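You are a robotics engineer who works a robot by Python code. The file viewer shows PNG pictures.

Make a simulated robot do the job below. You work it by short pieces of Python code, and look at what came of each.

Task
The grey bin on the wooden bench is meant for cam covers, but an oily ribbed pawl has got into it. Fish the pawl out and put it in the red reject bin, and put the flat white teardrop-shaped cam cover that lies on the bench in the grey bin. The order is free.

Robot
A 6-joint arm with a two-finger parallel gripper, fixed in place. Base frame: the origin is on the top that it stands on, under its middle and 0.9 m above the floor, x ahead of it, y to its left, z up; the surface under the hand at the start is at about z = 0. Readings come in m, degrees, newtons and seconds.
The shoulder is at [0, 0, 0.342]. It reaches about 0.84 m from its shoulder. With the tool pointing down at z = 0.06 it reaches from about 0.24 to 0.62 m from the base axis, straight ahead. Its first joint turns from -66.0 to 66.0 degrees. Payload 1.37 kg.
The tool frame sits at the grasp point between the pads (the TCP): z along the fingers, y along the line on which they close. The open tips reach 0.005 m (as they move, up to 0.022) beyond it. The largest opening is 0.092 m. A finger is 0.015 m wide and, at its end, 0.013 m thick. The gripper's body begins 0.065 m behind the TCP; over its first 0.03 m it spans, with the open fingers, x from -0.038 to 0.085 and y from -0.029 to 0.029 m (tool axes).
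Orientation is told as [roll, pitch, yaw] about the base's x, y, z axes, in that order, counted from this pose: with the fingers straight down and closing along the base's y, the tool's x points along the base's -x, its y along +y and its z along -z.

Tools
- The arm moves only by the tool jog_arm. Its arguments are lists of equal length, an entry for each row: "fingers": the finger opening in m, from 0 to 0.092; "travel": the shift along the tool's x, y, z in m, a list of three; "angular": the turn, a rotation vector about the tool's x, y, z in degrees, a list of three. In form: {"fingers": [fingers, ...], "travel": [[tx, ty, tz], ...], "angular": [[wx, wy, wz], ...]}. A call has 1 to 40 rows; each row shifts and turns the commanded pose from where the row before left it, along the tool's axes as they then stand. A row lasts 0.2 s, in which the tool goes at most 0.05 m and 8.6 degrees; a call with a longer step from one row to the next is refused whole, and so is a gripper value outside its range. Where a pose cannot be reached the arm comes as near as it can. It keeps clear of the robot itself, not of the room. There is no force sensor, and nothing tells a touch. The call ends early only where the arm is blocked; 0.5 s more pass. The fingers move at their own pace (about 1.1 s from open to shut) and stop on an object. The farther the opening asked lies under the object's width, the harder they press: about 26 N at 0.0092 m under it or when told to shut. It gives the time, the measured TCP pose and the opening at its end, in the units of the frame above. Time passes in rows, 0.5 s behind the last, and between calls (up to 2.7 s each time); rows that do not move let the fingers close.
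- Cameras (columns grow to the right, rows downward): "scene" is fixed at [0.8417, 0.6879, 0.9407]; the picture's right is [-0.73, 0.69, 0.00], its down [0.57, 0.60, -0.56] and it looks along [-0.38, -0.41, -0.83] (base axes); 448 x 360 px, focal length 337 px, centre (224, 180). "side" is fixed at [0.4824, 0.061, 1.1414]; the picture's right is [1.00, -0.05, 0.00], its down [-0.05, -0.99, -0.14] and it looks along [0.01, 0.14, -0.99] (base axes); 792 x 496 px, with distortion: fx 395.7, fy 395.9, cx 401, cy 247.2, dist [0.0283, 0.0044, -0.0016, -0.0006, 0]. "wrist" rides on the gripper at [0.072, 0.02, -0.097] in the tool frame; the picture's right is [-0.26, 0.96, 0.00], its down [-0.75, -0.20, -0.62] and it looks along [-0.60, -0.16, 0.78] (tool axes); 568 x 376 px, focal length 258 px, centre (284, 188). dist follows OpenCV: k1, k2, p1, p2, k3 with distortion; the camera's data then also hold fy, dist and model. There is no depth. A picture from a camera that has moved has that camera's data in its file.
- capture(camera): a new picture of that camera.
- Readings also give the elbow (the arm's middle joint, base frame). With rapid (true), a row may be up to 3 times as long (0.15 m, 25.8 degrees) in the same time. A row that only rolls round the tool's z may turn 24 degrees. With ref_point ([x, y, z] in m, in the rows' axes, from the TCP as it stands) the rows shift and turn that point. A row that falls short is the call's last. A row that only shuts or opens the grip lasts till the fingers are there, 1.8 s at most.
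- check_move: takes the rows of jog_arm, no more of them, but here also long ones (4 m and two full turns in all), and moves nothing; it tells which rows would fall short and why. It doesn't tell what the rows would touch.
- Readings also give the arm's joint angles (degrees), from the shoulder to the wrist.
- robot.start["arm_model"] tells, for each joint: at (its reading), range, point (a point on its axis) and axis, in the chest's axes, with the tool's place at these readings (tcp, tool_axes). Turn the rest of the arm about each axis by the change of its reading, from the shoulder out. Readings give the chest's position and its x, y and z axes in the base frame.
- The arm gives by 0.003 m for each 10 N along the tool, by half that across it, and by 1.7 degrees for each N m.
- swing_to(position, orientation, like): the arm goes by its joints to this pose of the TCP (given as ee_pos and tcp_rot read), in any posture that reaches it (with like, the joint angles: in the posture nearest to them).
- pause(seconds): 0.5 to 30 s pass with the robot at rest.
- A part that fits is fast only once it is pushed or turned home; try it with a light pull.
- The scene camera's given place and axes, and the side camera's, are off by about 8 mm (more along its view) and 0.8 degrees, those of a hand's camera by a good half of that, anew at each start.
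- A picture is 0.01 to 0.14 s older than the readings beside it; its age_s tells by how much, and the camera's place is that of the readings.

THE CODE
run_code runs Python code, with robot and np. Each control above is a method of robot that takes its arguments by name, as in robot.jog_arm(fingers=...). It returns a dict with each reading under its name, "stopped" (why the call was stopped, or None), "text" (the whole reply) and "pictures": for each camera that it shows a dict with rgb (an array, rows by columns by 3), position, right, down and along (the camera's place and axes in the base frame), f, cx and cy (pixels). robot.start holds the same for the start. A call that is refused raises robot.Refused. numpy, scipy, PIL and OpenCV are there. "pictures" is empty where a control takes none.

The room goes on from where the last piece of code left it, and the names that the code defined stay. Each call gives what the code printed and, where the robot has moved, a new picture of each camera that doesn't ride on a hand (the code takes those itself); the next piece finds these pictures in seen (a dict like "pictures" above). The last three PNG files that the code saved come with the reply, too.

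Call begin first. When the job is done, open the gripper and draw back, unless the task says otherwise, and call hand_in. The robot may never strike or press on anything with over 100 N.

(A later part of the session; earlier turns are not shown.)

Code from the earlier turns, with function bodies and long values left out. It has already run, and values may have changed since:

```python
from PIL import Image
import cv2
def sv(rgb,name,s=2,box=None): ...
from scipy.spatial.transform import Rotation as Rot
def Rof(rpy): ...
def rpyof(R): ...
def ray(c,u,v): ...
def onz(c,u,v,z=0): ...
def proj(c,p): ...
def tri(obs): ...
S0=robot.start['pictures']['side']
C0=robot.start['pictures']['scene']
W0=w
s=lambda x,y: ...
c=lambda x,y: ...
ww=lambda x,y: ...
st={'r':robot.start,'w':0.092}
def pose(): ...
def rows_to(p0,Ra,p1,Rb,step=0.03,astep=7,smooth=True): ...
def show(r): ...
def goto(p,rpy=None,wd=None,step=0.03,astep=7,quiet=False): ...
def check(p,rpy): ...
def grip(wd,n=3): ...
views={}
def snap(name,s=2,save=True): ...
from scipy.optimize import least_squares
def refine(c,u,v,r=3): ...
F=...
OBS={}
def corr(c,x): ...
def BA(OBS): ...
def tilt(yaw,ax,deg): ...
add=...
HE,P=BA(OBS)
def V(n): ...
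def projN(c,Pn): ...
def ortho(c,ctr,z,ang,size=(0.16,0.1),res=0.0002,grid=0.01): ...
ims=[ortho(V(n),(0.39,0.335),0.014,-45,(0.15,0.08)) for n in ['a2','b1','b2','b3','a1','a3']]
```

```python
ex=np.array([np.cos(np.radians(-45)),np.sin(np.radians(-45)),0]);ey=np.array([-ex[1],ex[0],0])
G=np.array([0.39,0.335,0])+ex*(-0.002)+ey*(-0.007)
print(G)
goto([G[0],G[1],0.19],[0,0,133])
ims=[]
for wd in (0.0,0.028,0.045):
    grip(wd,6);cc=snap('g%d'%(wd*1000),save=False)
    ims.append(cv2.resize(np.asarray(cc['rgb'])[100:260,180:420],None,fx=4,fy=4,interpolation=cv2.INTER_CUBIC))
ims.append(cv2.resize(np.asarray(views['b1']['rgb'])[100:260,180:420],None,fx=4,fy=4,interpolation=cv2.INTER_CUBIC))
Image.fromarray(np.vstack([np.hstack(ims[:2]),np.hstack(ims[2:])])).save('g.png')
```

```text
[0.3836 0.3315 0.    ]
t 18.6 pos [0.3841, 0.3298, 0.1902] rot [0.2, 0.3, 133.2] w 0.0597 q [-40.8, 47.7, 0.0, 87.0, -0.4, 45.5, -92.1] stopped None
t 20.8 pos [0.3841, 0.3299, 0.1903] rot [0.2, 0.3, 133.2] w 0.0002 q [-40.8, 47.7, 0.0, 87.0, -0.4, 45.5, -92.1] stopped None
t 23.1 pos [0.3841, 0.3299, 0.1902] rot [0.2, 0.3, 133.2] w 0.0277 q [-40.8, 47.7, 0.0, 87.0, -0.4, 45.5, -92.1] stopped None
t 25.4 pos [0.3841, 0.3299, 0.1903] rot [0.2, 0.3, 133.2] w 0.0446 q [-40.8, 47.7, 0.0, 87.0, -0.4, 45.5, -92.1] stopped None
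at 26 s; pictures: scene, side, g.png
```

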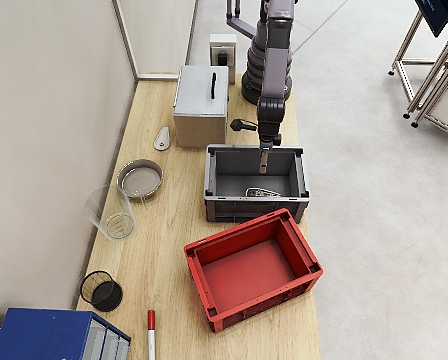

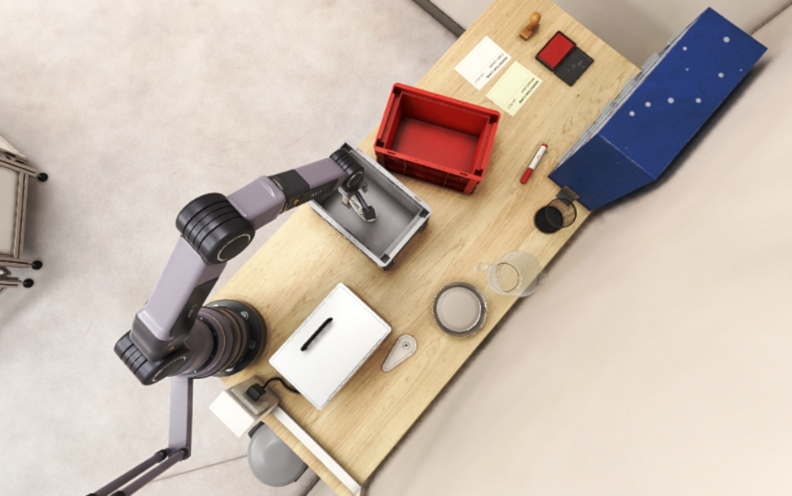

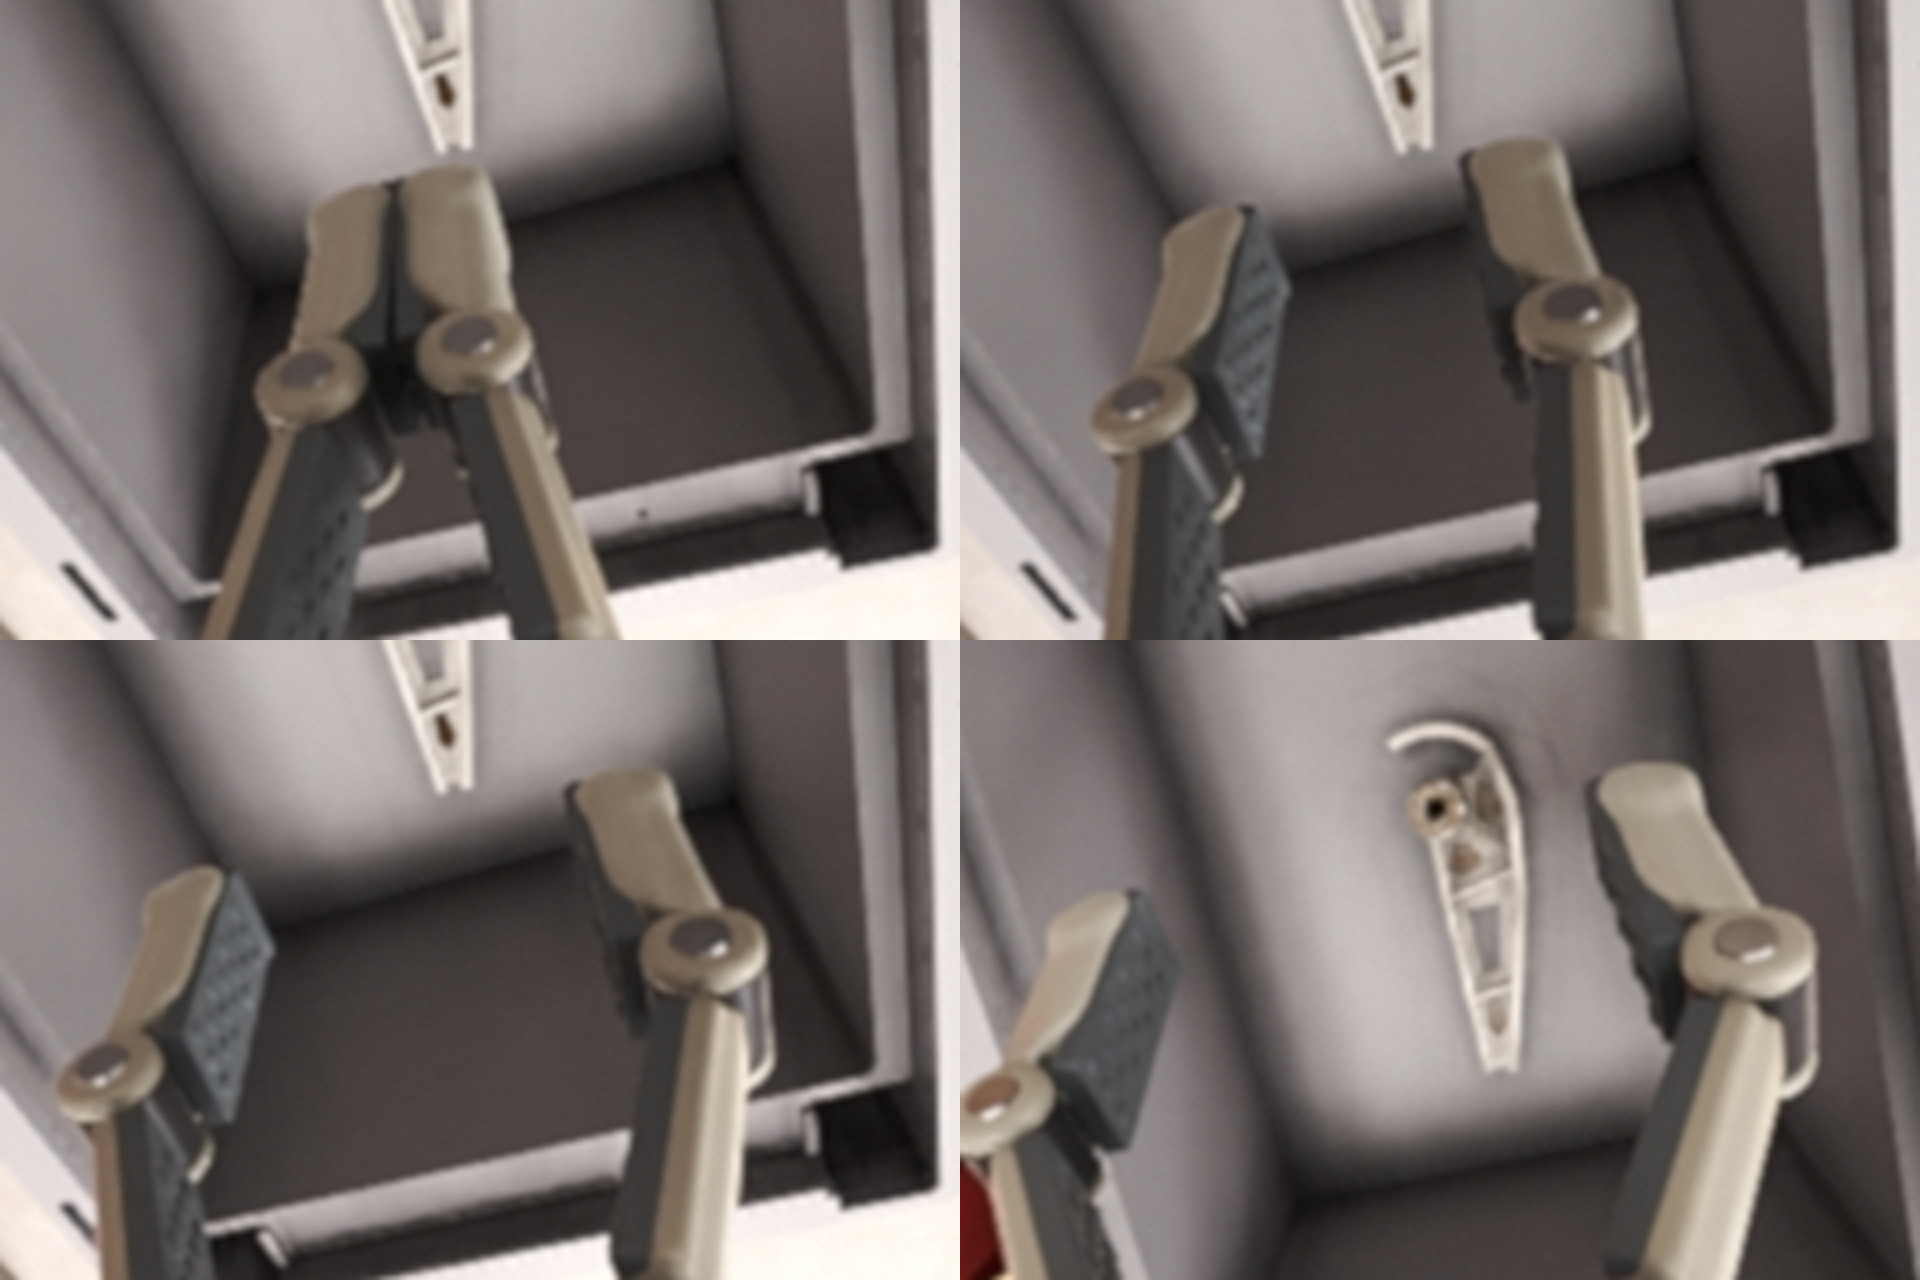

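```python
def toolray(n,u,v):
    c=V(n);o,d=ray(c,u,v);return c['tR'].T@(o-c['tp']),c['tR'].T@d
def onx(n,u,v,x):
    o,d=toolray(n,u,v);return o+d*(x-o[0])/d[0]
def q(u,v,i): return 180+(u-960*(i%2))/4,100+(v-640*(i//2))/4
D={'g0':(0,[(393,182),(393,182)],[(306,372),(468,336)]),
'g28':(1,[(1253,205),(1460,156)],[(1135,398),(1573,303)]),
'g45':(2,[(238,870),(566,787)],[(102,1064),(698,937)]),
'b1':(3,[(1140,889),(1587,778)],[(992,1100),(1746,938)])}
for n,(i,tp,cp) in D.items():
    print(n,'tips',[onx(n,*q(u,v,i),0.0075) for u,v in tp],'caps',[onx(n,*q(u,v,i),0.0125) for u,v in cp])
print('open',[onx('a3',u/2,v/2,0.0075) for u,v in [(386,365),(752,279)]],[onx('a3',u/2,v/2,0.0125) for u,v in [(288,487),(870,373)]])
print('left tip back corner',onx('g28',*q(1291,292,1),-0.0075),onx('g45',*q(275,952,2),-0.0075))
```

```text
g0 tips [array([ 0.0075, -0.0013,  0.0196]), array([ 0.0075, -0.0013,  0.0196])] caps [array([ 0.0125, -0.0083, -0.0241]), array([ 0.0125,  0.0086, -0.0239])]
g28 tips [array([ 0.0075, -0.0157,  0.0199]), array([0.0075, 0.0136, 0.0195])] caps [array([ 0.0125, -0.0227, -0.0238]), array([ 0.0125,  0.023 , -0.0238])]
g45 tips [array([ 0.0075, -0.0234,  0.0168]), array([0.0075, 0.0224, 0.0177])] caps [array([ 0.0125, -0.0306, -0.0254]), array([ 0.0125,  0.0308, -0.0256])]
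b1 tips [array([ 0.0075, -0.0312,  0.0193]), array([0.0075, 0.0316, 0.0198])] caps [array([ 0.0125, -0.0371, -0.0255]), array([ 0.0125,  0.0397, -0.0253])]
open [array([ 0.0075, -0.047 ,  0.0054]), array([0.0075, 0.0477, 0.0054])] [array([ 0.0125, -0.0523, -0.0379]), array([ 0.0125,  0.0545, -0.0383])]
left tip back corner [-0.0075 -0.0151  0.0192] [-0.0075 -0.0236  0.0174]
at 26 s; pictures: none, as the robot has not moved
```

```python
for n,c_ in views.items():
    print(n,c_['tR'].T@(c_['position']-c_['tp']),c_['tR'].T@c_['along'],c_['tR'].T@c_['right'],c_['age_s'])
```

```text
a1 [ 0.071   0.0196 -0.0978] [-0.6031 -0.164   0.7807] [-0.2613  0.9652  0.0008] 0.046
a2 [ 0.0725  0.0192 -0.0974] [-0.6015 -0.1636  0.7819] [-0.263   0.9648 -0.0005] 0.039
a3 [ 0.0731  0.0207 -0.0968] [-0.6021 -0.165   0.7812] [-0.2632  0.9647  0.001 ] 0.037
w0 [ 0.0712  0.0192 -0.0977] [-0.6024 -0.1649  0.781 ] [-0.2624  0.9649  0.0014] 0.015
b1 [ 0.0734  0.021  -0.096 ] [-0.6035 -0.1665  0.7798] [-0.2639  0.9646  0.0017] 0.028
b2 [ 0.0726  0.0207 -0.0983] [-0.6035 -0.1644  0.7802] [-0.2617  0.9652  0.0009] 0.017
b3 [ 0.0738  0.0207 -0.0966] [-0.6034 -0.1621  0.7808] [-0.2623  0.965  -0.0023] 0.04
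g0 [ 0.0726  0.0192 -0.0982] [-0.6043 -0.1635  0.7798] [-0.2613  0.9653 -0.0001] 0.039
g28 [ 0.0726  0.0192 -0.0983] [-0.6043 -0.1635  0.7798] [-0.2613  0.9652 -0.0002] 0.039
g45 [ 0.0726  0.0192 -0.0982] [-0.6043 -0.1635  0.7798] [-0.2613  0.9652 -0.0001] 0.038
at 26 s; pictures: none, as the robot has not moved
```

```python
goto([G[0],G[1],0.11],[0,0,133],wd=0.05,step=0.02);snap('c1',save=False)
goto([G[0],G[1],0.062],[0,0,133],step=0.015);snap('c2')
ims=[ortho(V(n),(0.39,0.335),0.016,-45,(0.15,0.08)) for n in ['c1','c2','a1','b2']]
Image.fromarray(np.vstack([np.hstack(ims[i:i+2]) for i in (0,2)])).save('o.png')
```

```text
t 27.8 pos [0.3831, 0.3319, 0.1093] rot [0.2, -0.2, 133.1] w 0.05 q [-40.8, 56.9, 0.0, 86.8, 0.4, 36.5, -92.6] stopped None
t 29.9 pos [0.3818, 0.3325, 0.0618] rot [-0.2, -0.3, 133.1] w 0.05 q [-40.8, 62.6, 0.0, 85.5, 0.6, 31.6, -92.7] stopped None
at 30 s; pictures: scene, side, c2.png, o.png
```

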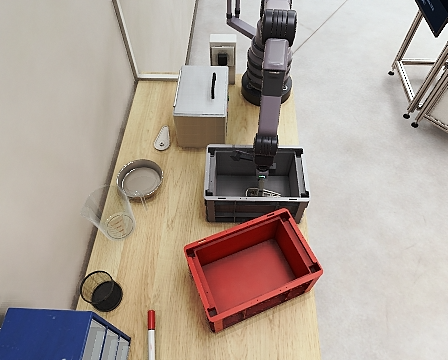

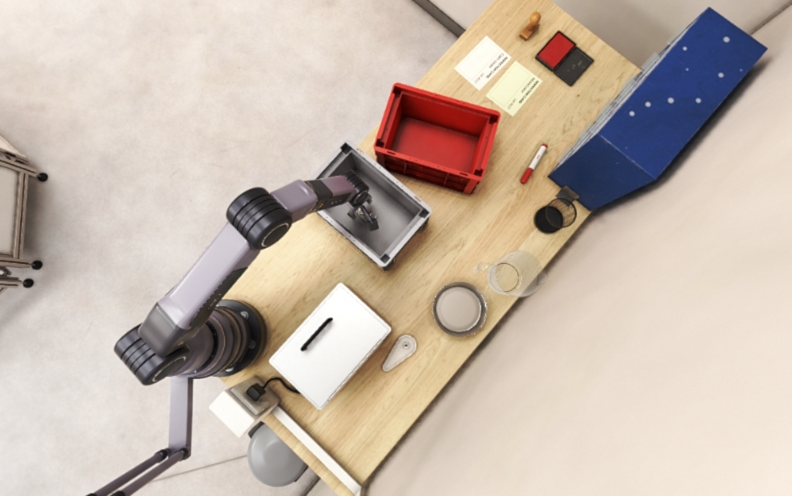

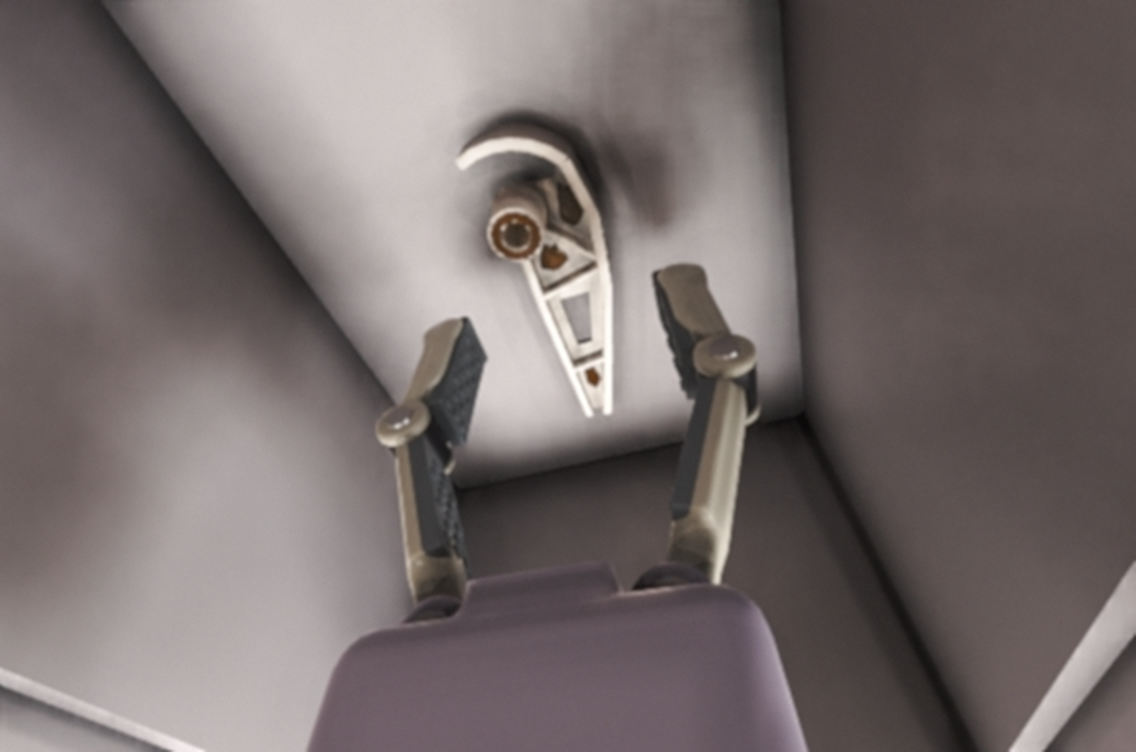

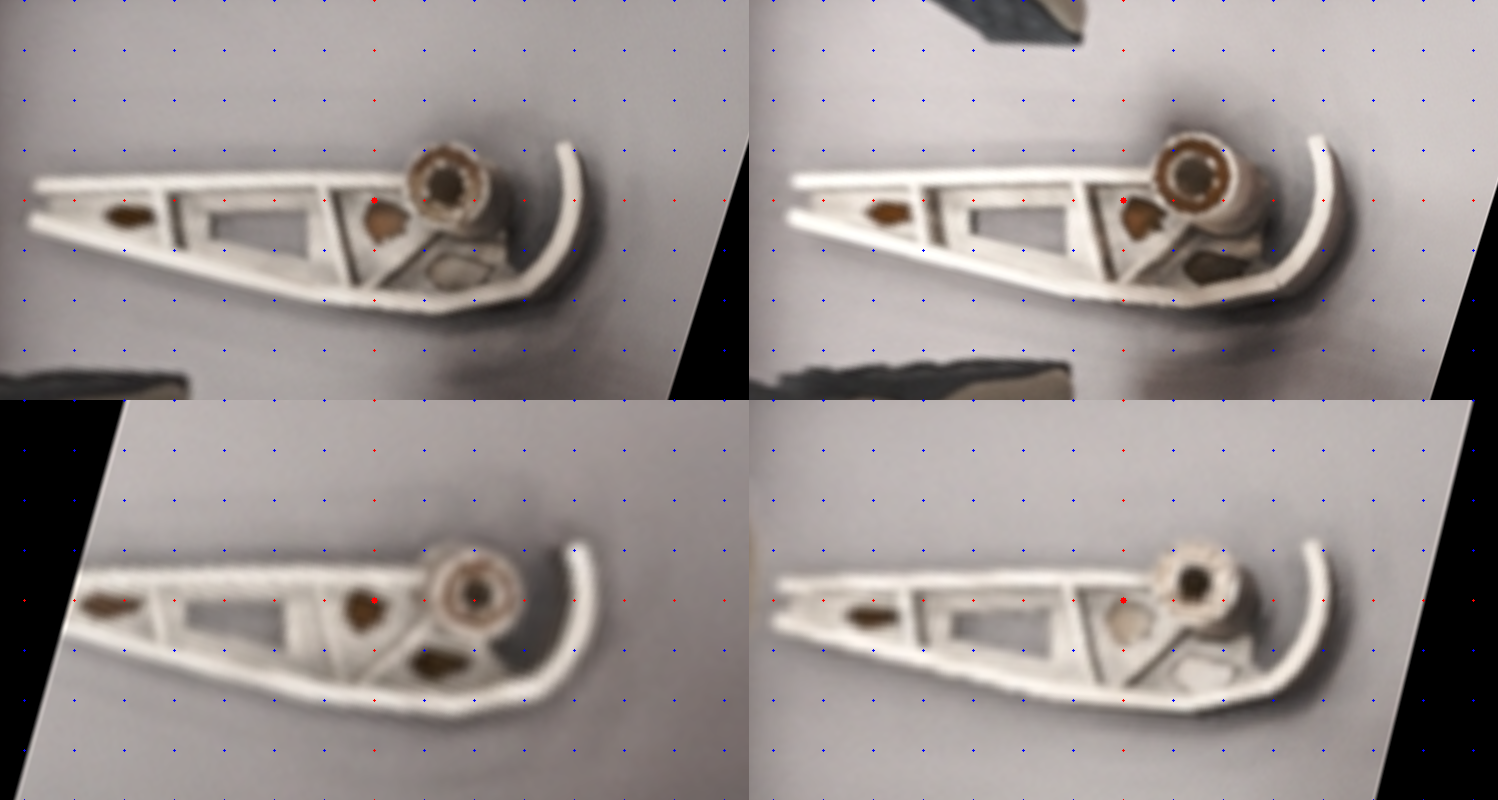

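```python
goto([G[0],G[1],0.0288],[0,0,133],wd=0.046,step=0.008);snap('c3')
grip(0.034,3);grip(0.026,3);grip(0.012,5);snap('c4')
```

```text
t 31.9 pos [0.3854, 0.3309, 0.0287] rot [0.2, 0.2, 133.2] w 0.046 q [-40.7, 67.4, 0.0, 82.7, -0.5, 30.1, -91.9] stopped None
t 33.4 pos [0.3854, 0.3323, 0.028] rot [0.2, 0.2, 133.2] w 0.0338 q [-40.7, 67.5, 0.0, 82.7, -0.5, 30.0, -91.9] stopped None
t 34.4 pos [0.3862, 0.3323, 0.0285] rot [0.1, 0.3, 133.2] w 0.0271 q [-40.7, 67.3, 0.0, 82.8, -0.6, 30.0, -91.8] stopped None
t 36.0 pos [0.386, 0.3321, 0.0286] rot [-0.1, 0.2, 133.0] w 0.0271 q [-40.7, 67.2, 0.0, 83.1, -0.6, 29.6, -91.7] stopped None
at 37 s; pictures: scene, side, c3.png, c4.png
```

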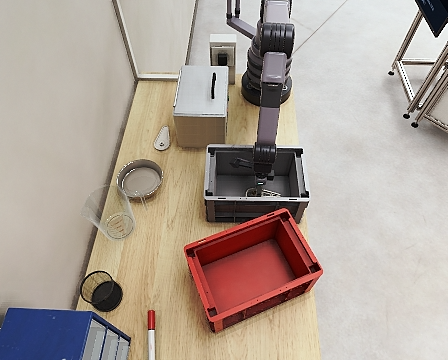

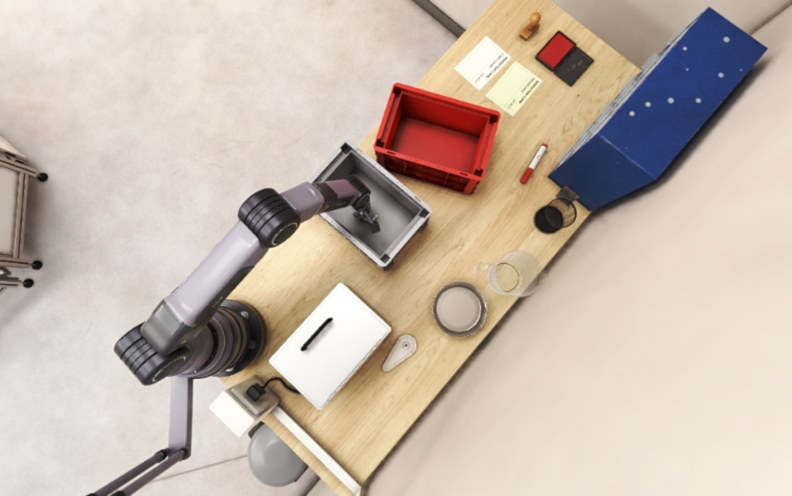

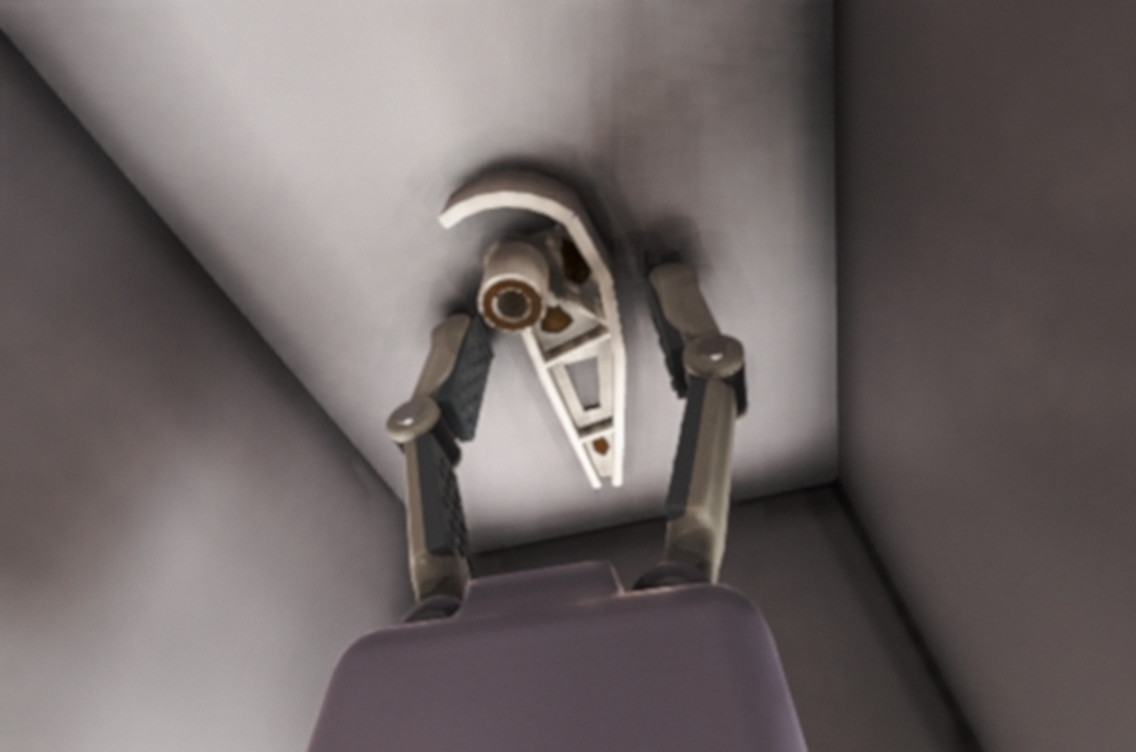

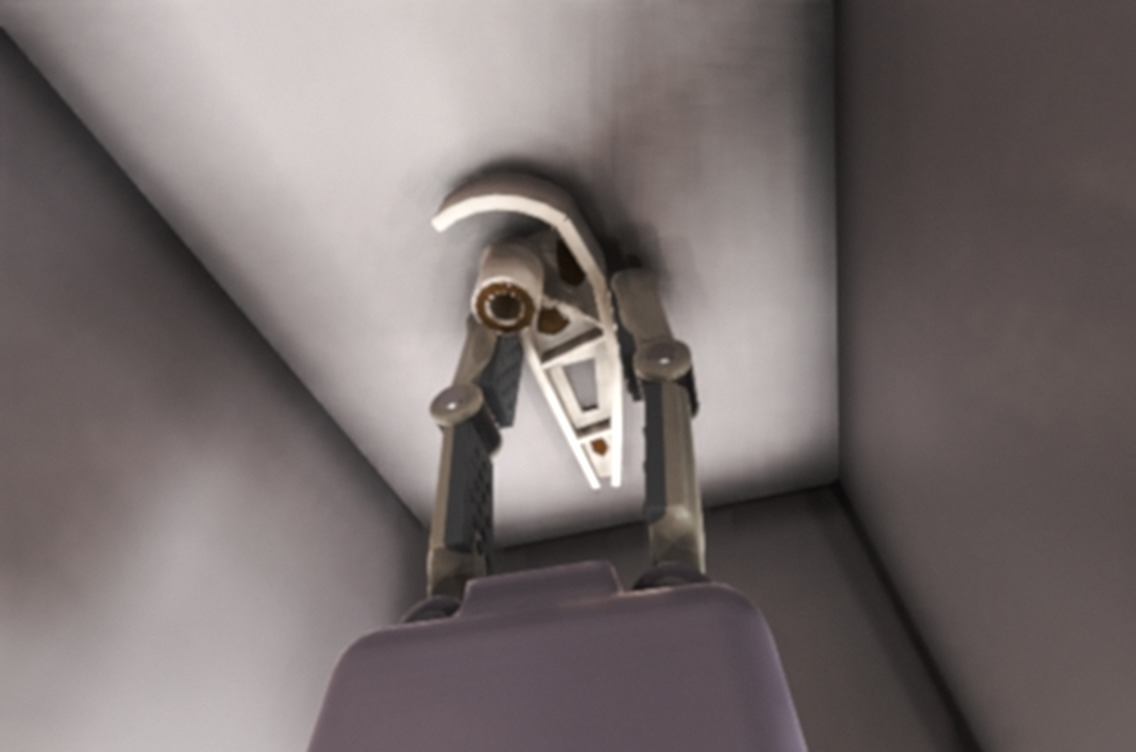

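```python
p,_=pose()
goto([p[0],p[1],0.055],[0,0,133],step=0.005);snap('c5',save=False)
st['r']=robot.pause(seconds=2);show(st['r']);snap('c6',save=False)
ims=[cv2.resize(np.asarray(views[n]['rgb'])[60:290,190:390],None,fx=3,fy=3,interpolation=cv2.INTER_CUBIC) for n in ('c4','c5','c6')]
Image.fromarray(np.hstack(ims)).save('g.png')
```

```text
t 38.4 pos [0.3852, 0.3311, 0.0553] rot [0.0, 0.2, 133.1] w 0.0271 q [-40.7, 63.7, 0.0, 84.8, -0.6, 31.5, -91.8] stopped None
t 40.9 pos [0.3851, 0.3311, 0.0551] rot [0.0, 0.2, 133.1] w 0.0271 q [-40.7, 63.7, 0.0, 84.8, -0.6, 31.5, -91.8] stopped None
at 41 s; pictures: scene, side, g.png
```

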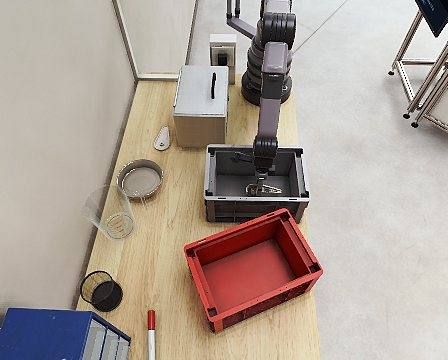

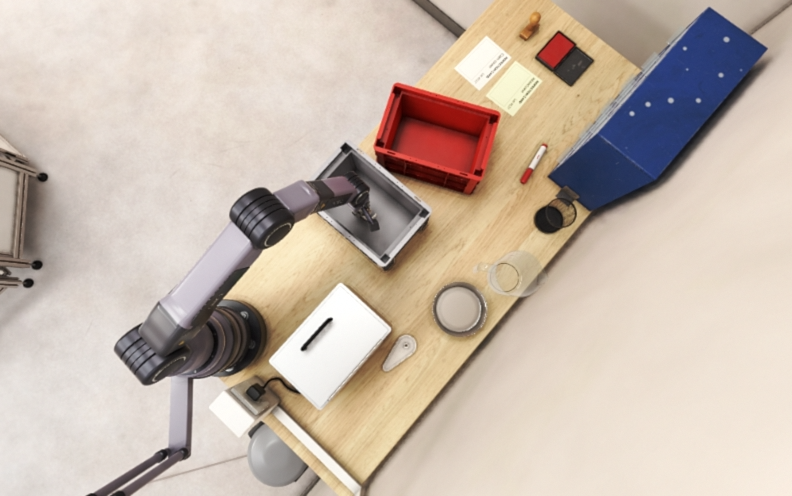

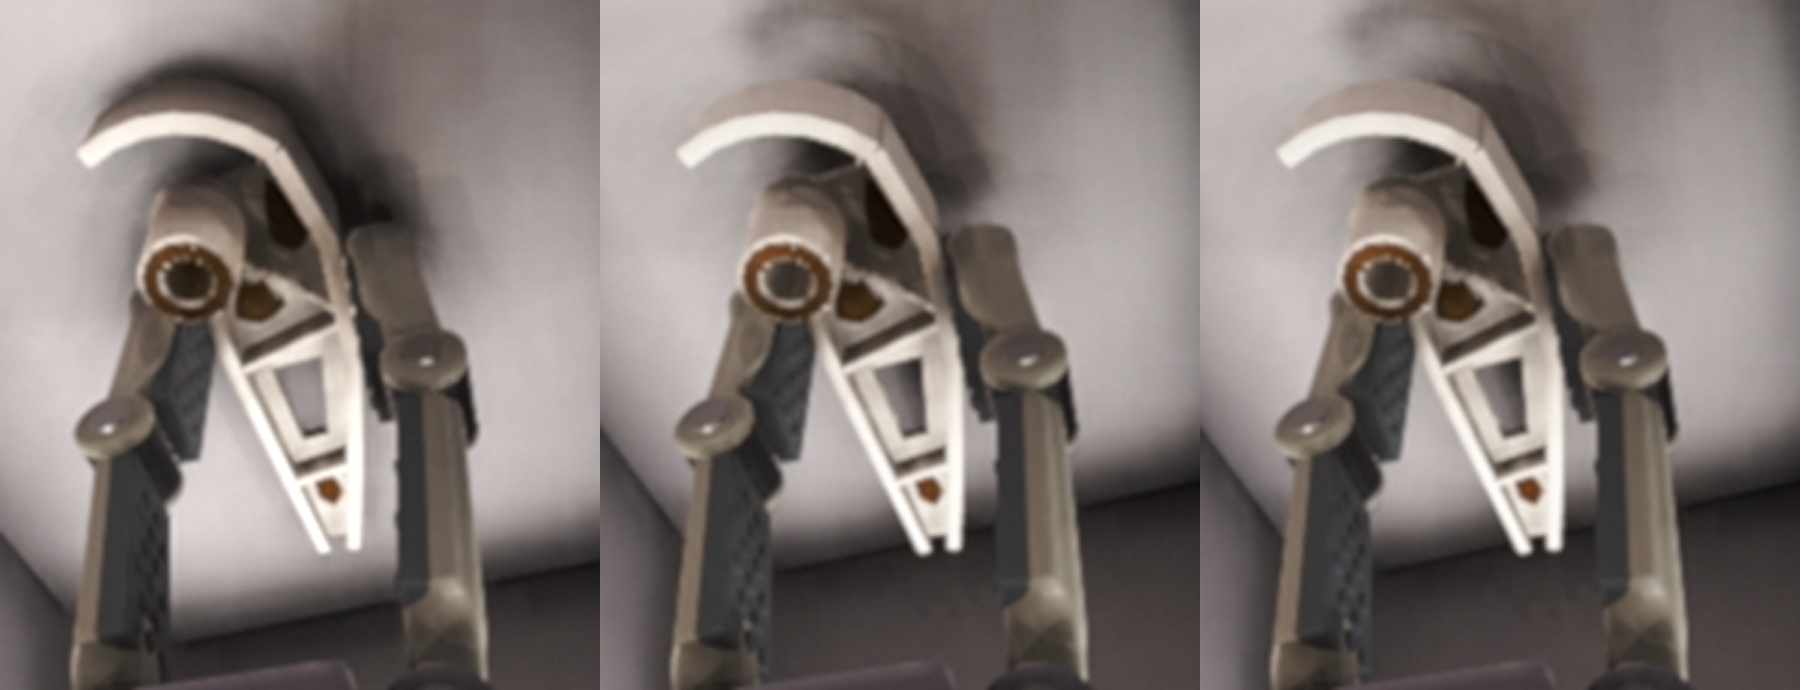

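```python
goto([0.388,0.333,0.22],[0,0,133],step=0.012);snap('d1',save=False)
sc1=robot.capture(camera='scene')['pictures']['scene'];sc1['tp'],sc1['tR']=pose()
goto([0.41,0.36,0.24],[0,0,45],step=0.012,astep=5);snap('d2')
sc2=robot.capture(camera='scene')['pictures']['scene'];sc2['tp'],sc2['tR']=pose()
ims=[cv2.resize(np.asarray(c_['rgb'])[40:200,210:320],None,fx=7,fy=7,interpolation=cv2.INTER_CUBIC) for c_ in (sc1,sc2)]
Image.fromarray(np.hstack(ims)).save('g.png')
```

```text
t 44.8 pos [0.3906, 0.3335, 0.2212] rot [0.0, -0.2, 132.6] w 0.0271 q [-40.4, 45.5, 0.0, 84.4, 0.3, 50.1, -92.3] stopped None
t 49.7 pos [0.4082, 0.3588, 0.2399] rot [-0.1, 0.2, 45.0] w 0.0271 q [-41.3, 48.7, 0.0, 73.0, -0.1, 58.5, -3.6] stopped None
at 50 s; pictures: scene, side, d2.png, g.png
```

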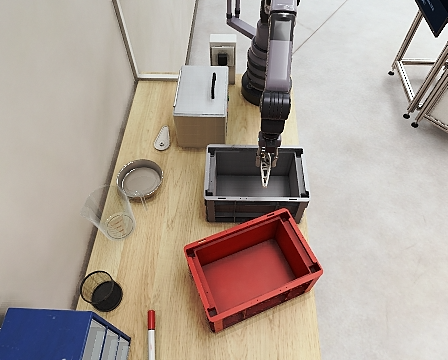

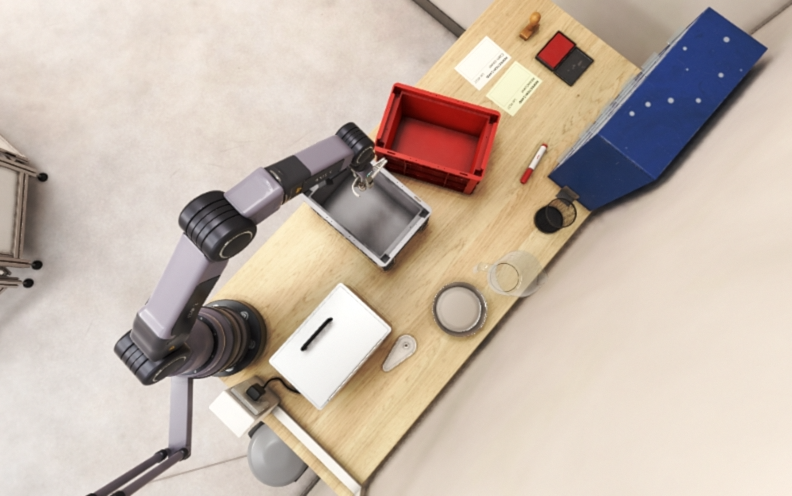

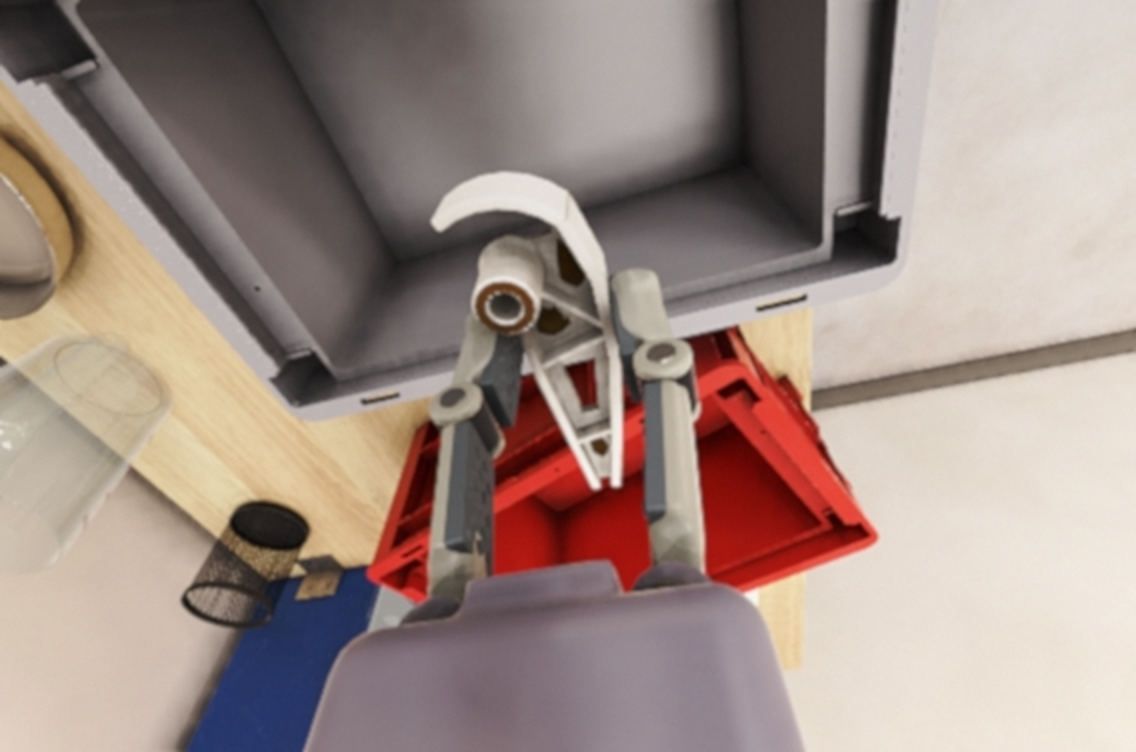

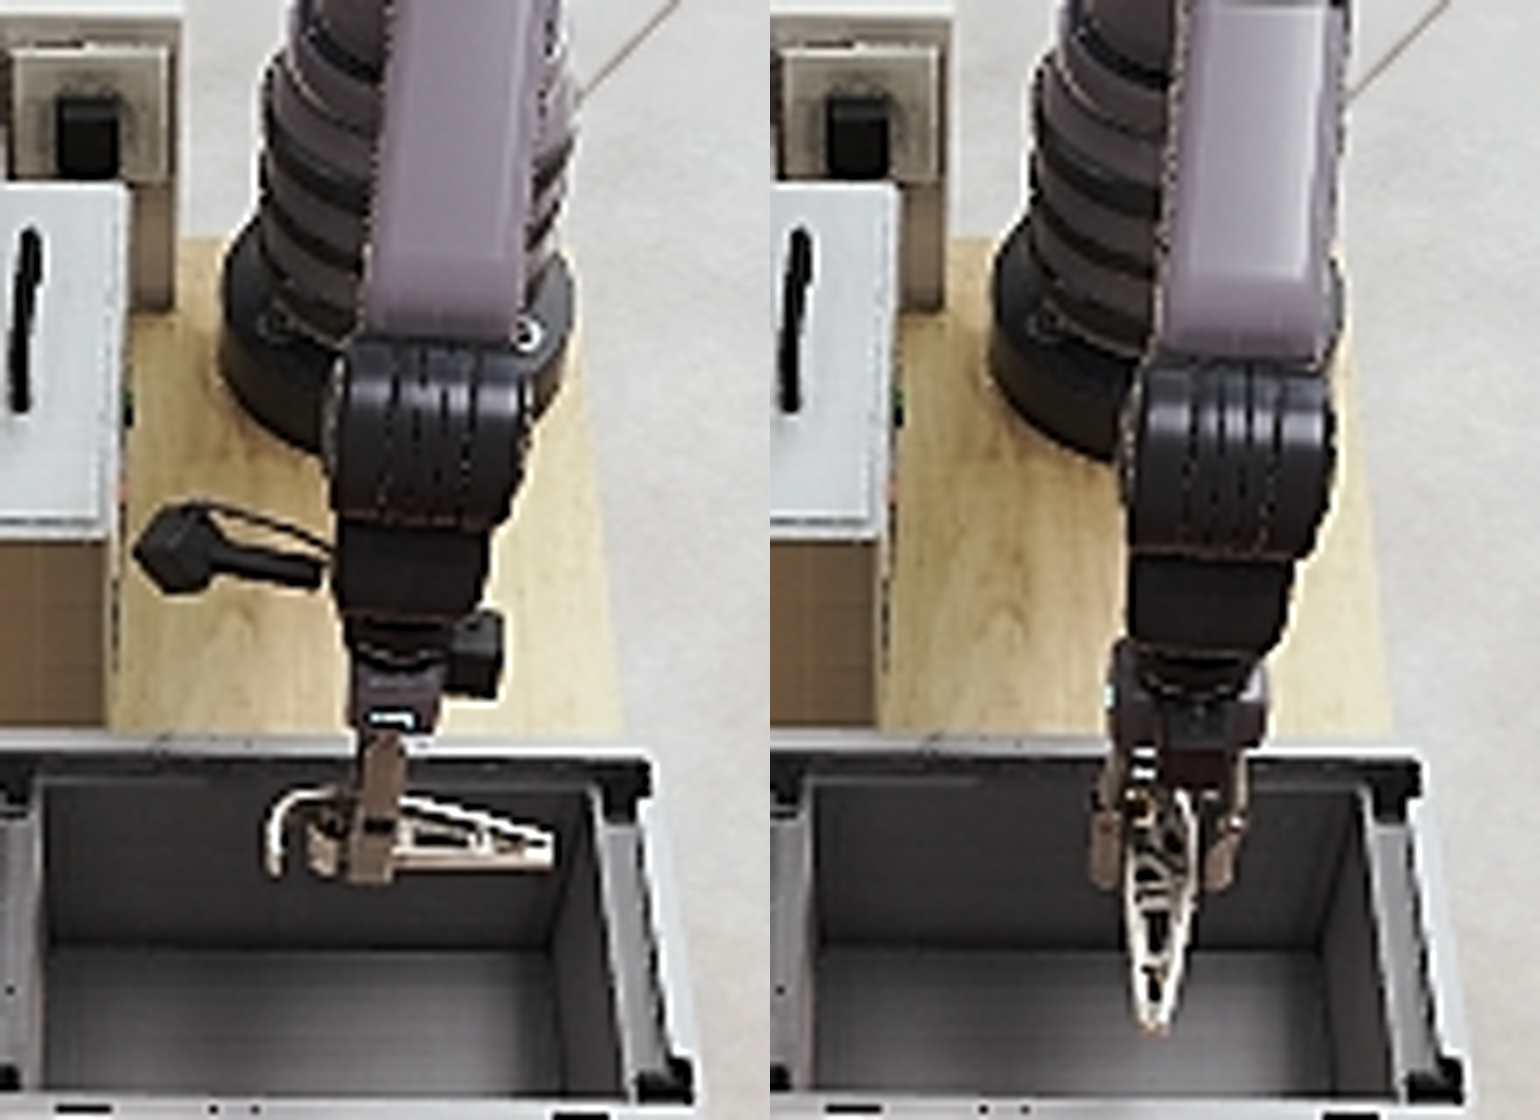

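```python
r3=tri([(V('a1'),1013/2,272/2),(V('b1'),47/2,224/2),(V('b2'),116/2,91/2)]);r4=tri([(V('a1'),1020/2,294/2),(V('b1'),16/2,190/2),(V('b2'),78/2,54/2)])
print(r3,r4)
d_=r4[0]-P['r1'];angR=np.degrees(np.arctan2(d_[1],d_[0]))
exr=np.array([np.cos(np.radians(angR)),np.sin(np.radians(angR)),0]);eyr=np.array([-exr[1],exr[0],0])
CR=(P['r1']+P['r2']+r3[0]+r4[0])/4+eyr*0.093;CR[2]=0
CG=np.mean([P[k] for k in 'f1 f2 f3 f4 n1 n2 n3 n4'.split()],0);CG[2]=0;angG=-43.94
print(CR,angR,CG)
def binlines(C,ang):
    a=np.radians(ang);e1=np.array([np.cos(a),np.sin(a),0]);e2=np.array([-e1[1],e1[0],0]);L=[]
    for hx,hy,z in ((0.1485,0.099,0.1478),(0.122,0.0815,0.136),(0.122,0.0815,0.004)):
        c4=[C+e1*sx*hx+e2*sy*hy+[0,0,z] for sx,sy in ((1,1),(1,-1),(-1,-1),(-1,1))]
        L+=[(c4[i],c4[(i+1)%4]) for i in range(4)]
    return L
def overlay(c,L,s=2,col=(0,255,0)):
    im=cv2.resize(np.asarray(c['rgb']),None,fx=s,fy=s,interpolation=cv2.INTER_CUBIC)
    for a,b in L:
        pp=[a+(b-a)*t for t in np.linspace(0,1,20)]
        pp=[proj(c,p)*s for p in pp if (p-c['position'])@c['along']>0.02]
        for u,v in zip(pp[:-1],pp[1:]): cv2.line(im,tuple(int(x) for x in u),tuple(int(x) for x in v),col,1,cv2.LINE_AA)
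    return im
L=binlines(CR,angR)+binlines(CG,angG)
Image.fromarray(np.vstack([overlay(V('b1'),L),overlay(V('d2'),L)])).save('o.png')
# calibrate the scene camera on the bin corners etc.
obsS=[(P['boss'],c(612,573)[1:])]
def corner(C,ang,sx,sy,hx=0.1465,hy=0.097,z=0.1478):
    a=np.radians(ang);e1=np.array([np.cos(a),np.sin(a),0]);e2=np.array([-e1[1],e1[0],0]);return C+e1*sx*hx+e2*sy*hy+[0,0,z]
for (sx,sy),pp in zip(((1,-1),(1,1),(-1,1),(-1,-1)),((428,380),(416,598),(842,602),(816,388))): obsS.append((corner(CG,angG,sx,sy),c(*pp)[1:]))
for (sx,sy),pp in zip(((-1,-1),(1,-1),(1,1),(-1,1)),((742,630),(334,787),(446,1090),(893,888))): obsS.append((corner(CR,angR,sx,sy),c(*pp)[1:]))
def fixcam(C0,obs):
    C0=dict(C0);C0['tR']=np.eye(3)
    so=least_squares(lambda x:np.r_[x[:3]/0.01,x[3:]/0.014,np.concatenate([(proj(corr(C0,x),p)-uv)/0.5 for p,uv in obs])],np.zeros(6),x_scale=0.01)
    print(so.x,np.abs(so.fun[6:]).max()*0.5);return corr(C0,so.x)
CS=fixcam(C0,obsS)
obsD=[(P['boss'],s(436,572)[1:])]
for (sx,sy),pp in zip(((1,-1),(1,1),(-1,1),(-1,-1)),((497,790),(688,560),(345,284),(160,480))): obsD.append((corner(CG,angG,sx,sy),s(*pp)[1:]))
for (sx,sy),pp in zip(((-1,-1),(1,-1),(1,1),(-1,1)),((455,312),(888,442),(964,172),(540,50))): obsD.append((corner(CR,angR,sx,sy),s(*pp)[1:]))
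SS=fixcam(S0,obsD)
def boxlines(tp,tR,lo,hi):
    import itertools
    cs=list(itertools.product(*zip(lo,hi)));L=[]
    for a in cs:
        for b in cs:
            if a<b and sum(x!=y for x,y in zip(a,b))==1: L.append((tp+tR@np.array(a),tp+tR@np.array(b)))
    return L
HB=[((-0.009,-0.034,-0.02),(0.009,0.034,0.022)),((-0.013,-0.036,-0.07),(0.013,0.036,-0.02)),((-0.018,-0.03,-0.115),(0.018,0.03,-0.065)),((-0.039,-0.016,-0.115),(-0.018,0.016,-0.08)),((-0.029,-0.029,-0.165),(0.029,0.029,-0.115)),((0.055,0.003,-0.125),(0.095,0.04,-0.088))]
ims=[]
for c_ in (sc1,sc2):
    cc=dict(CS);cc['rgb']=c_['rgb']
    ims.append(overlay(cc,sum([boxlines(c_['tp'],c_['tR'],*b) for b in HB],[]),7)[280:1400,1470:2240])
Image.fromarray(np.hstack(ims)).save('g.png')
```

```text
(array([0.5979, 0.4057, 0.1478]), [0.0004, 0.0007, 0.0005]) (array([0.6129, 0.4001, 0.1476]), [0.0004, 0.0008, 0.0005])
[0.602  0.5033 0.    ] -20.28389506399918 [0.4034 0.3238 0.    ]
[ 0.0111 -0.0058  0.0114 -0.0059 -0.0117 -0.0025] 1.2112700314700646
[-0.0008 -0.0061  0.0016  0.0009 -0.001   0.0022] 2.789181489567966
at 50 s; pictures: o.png, g.png
```

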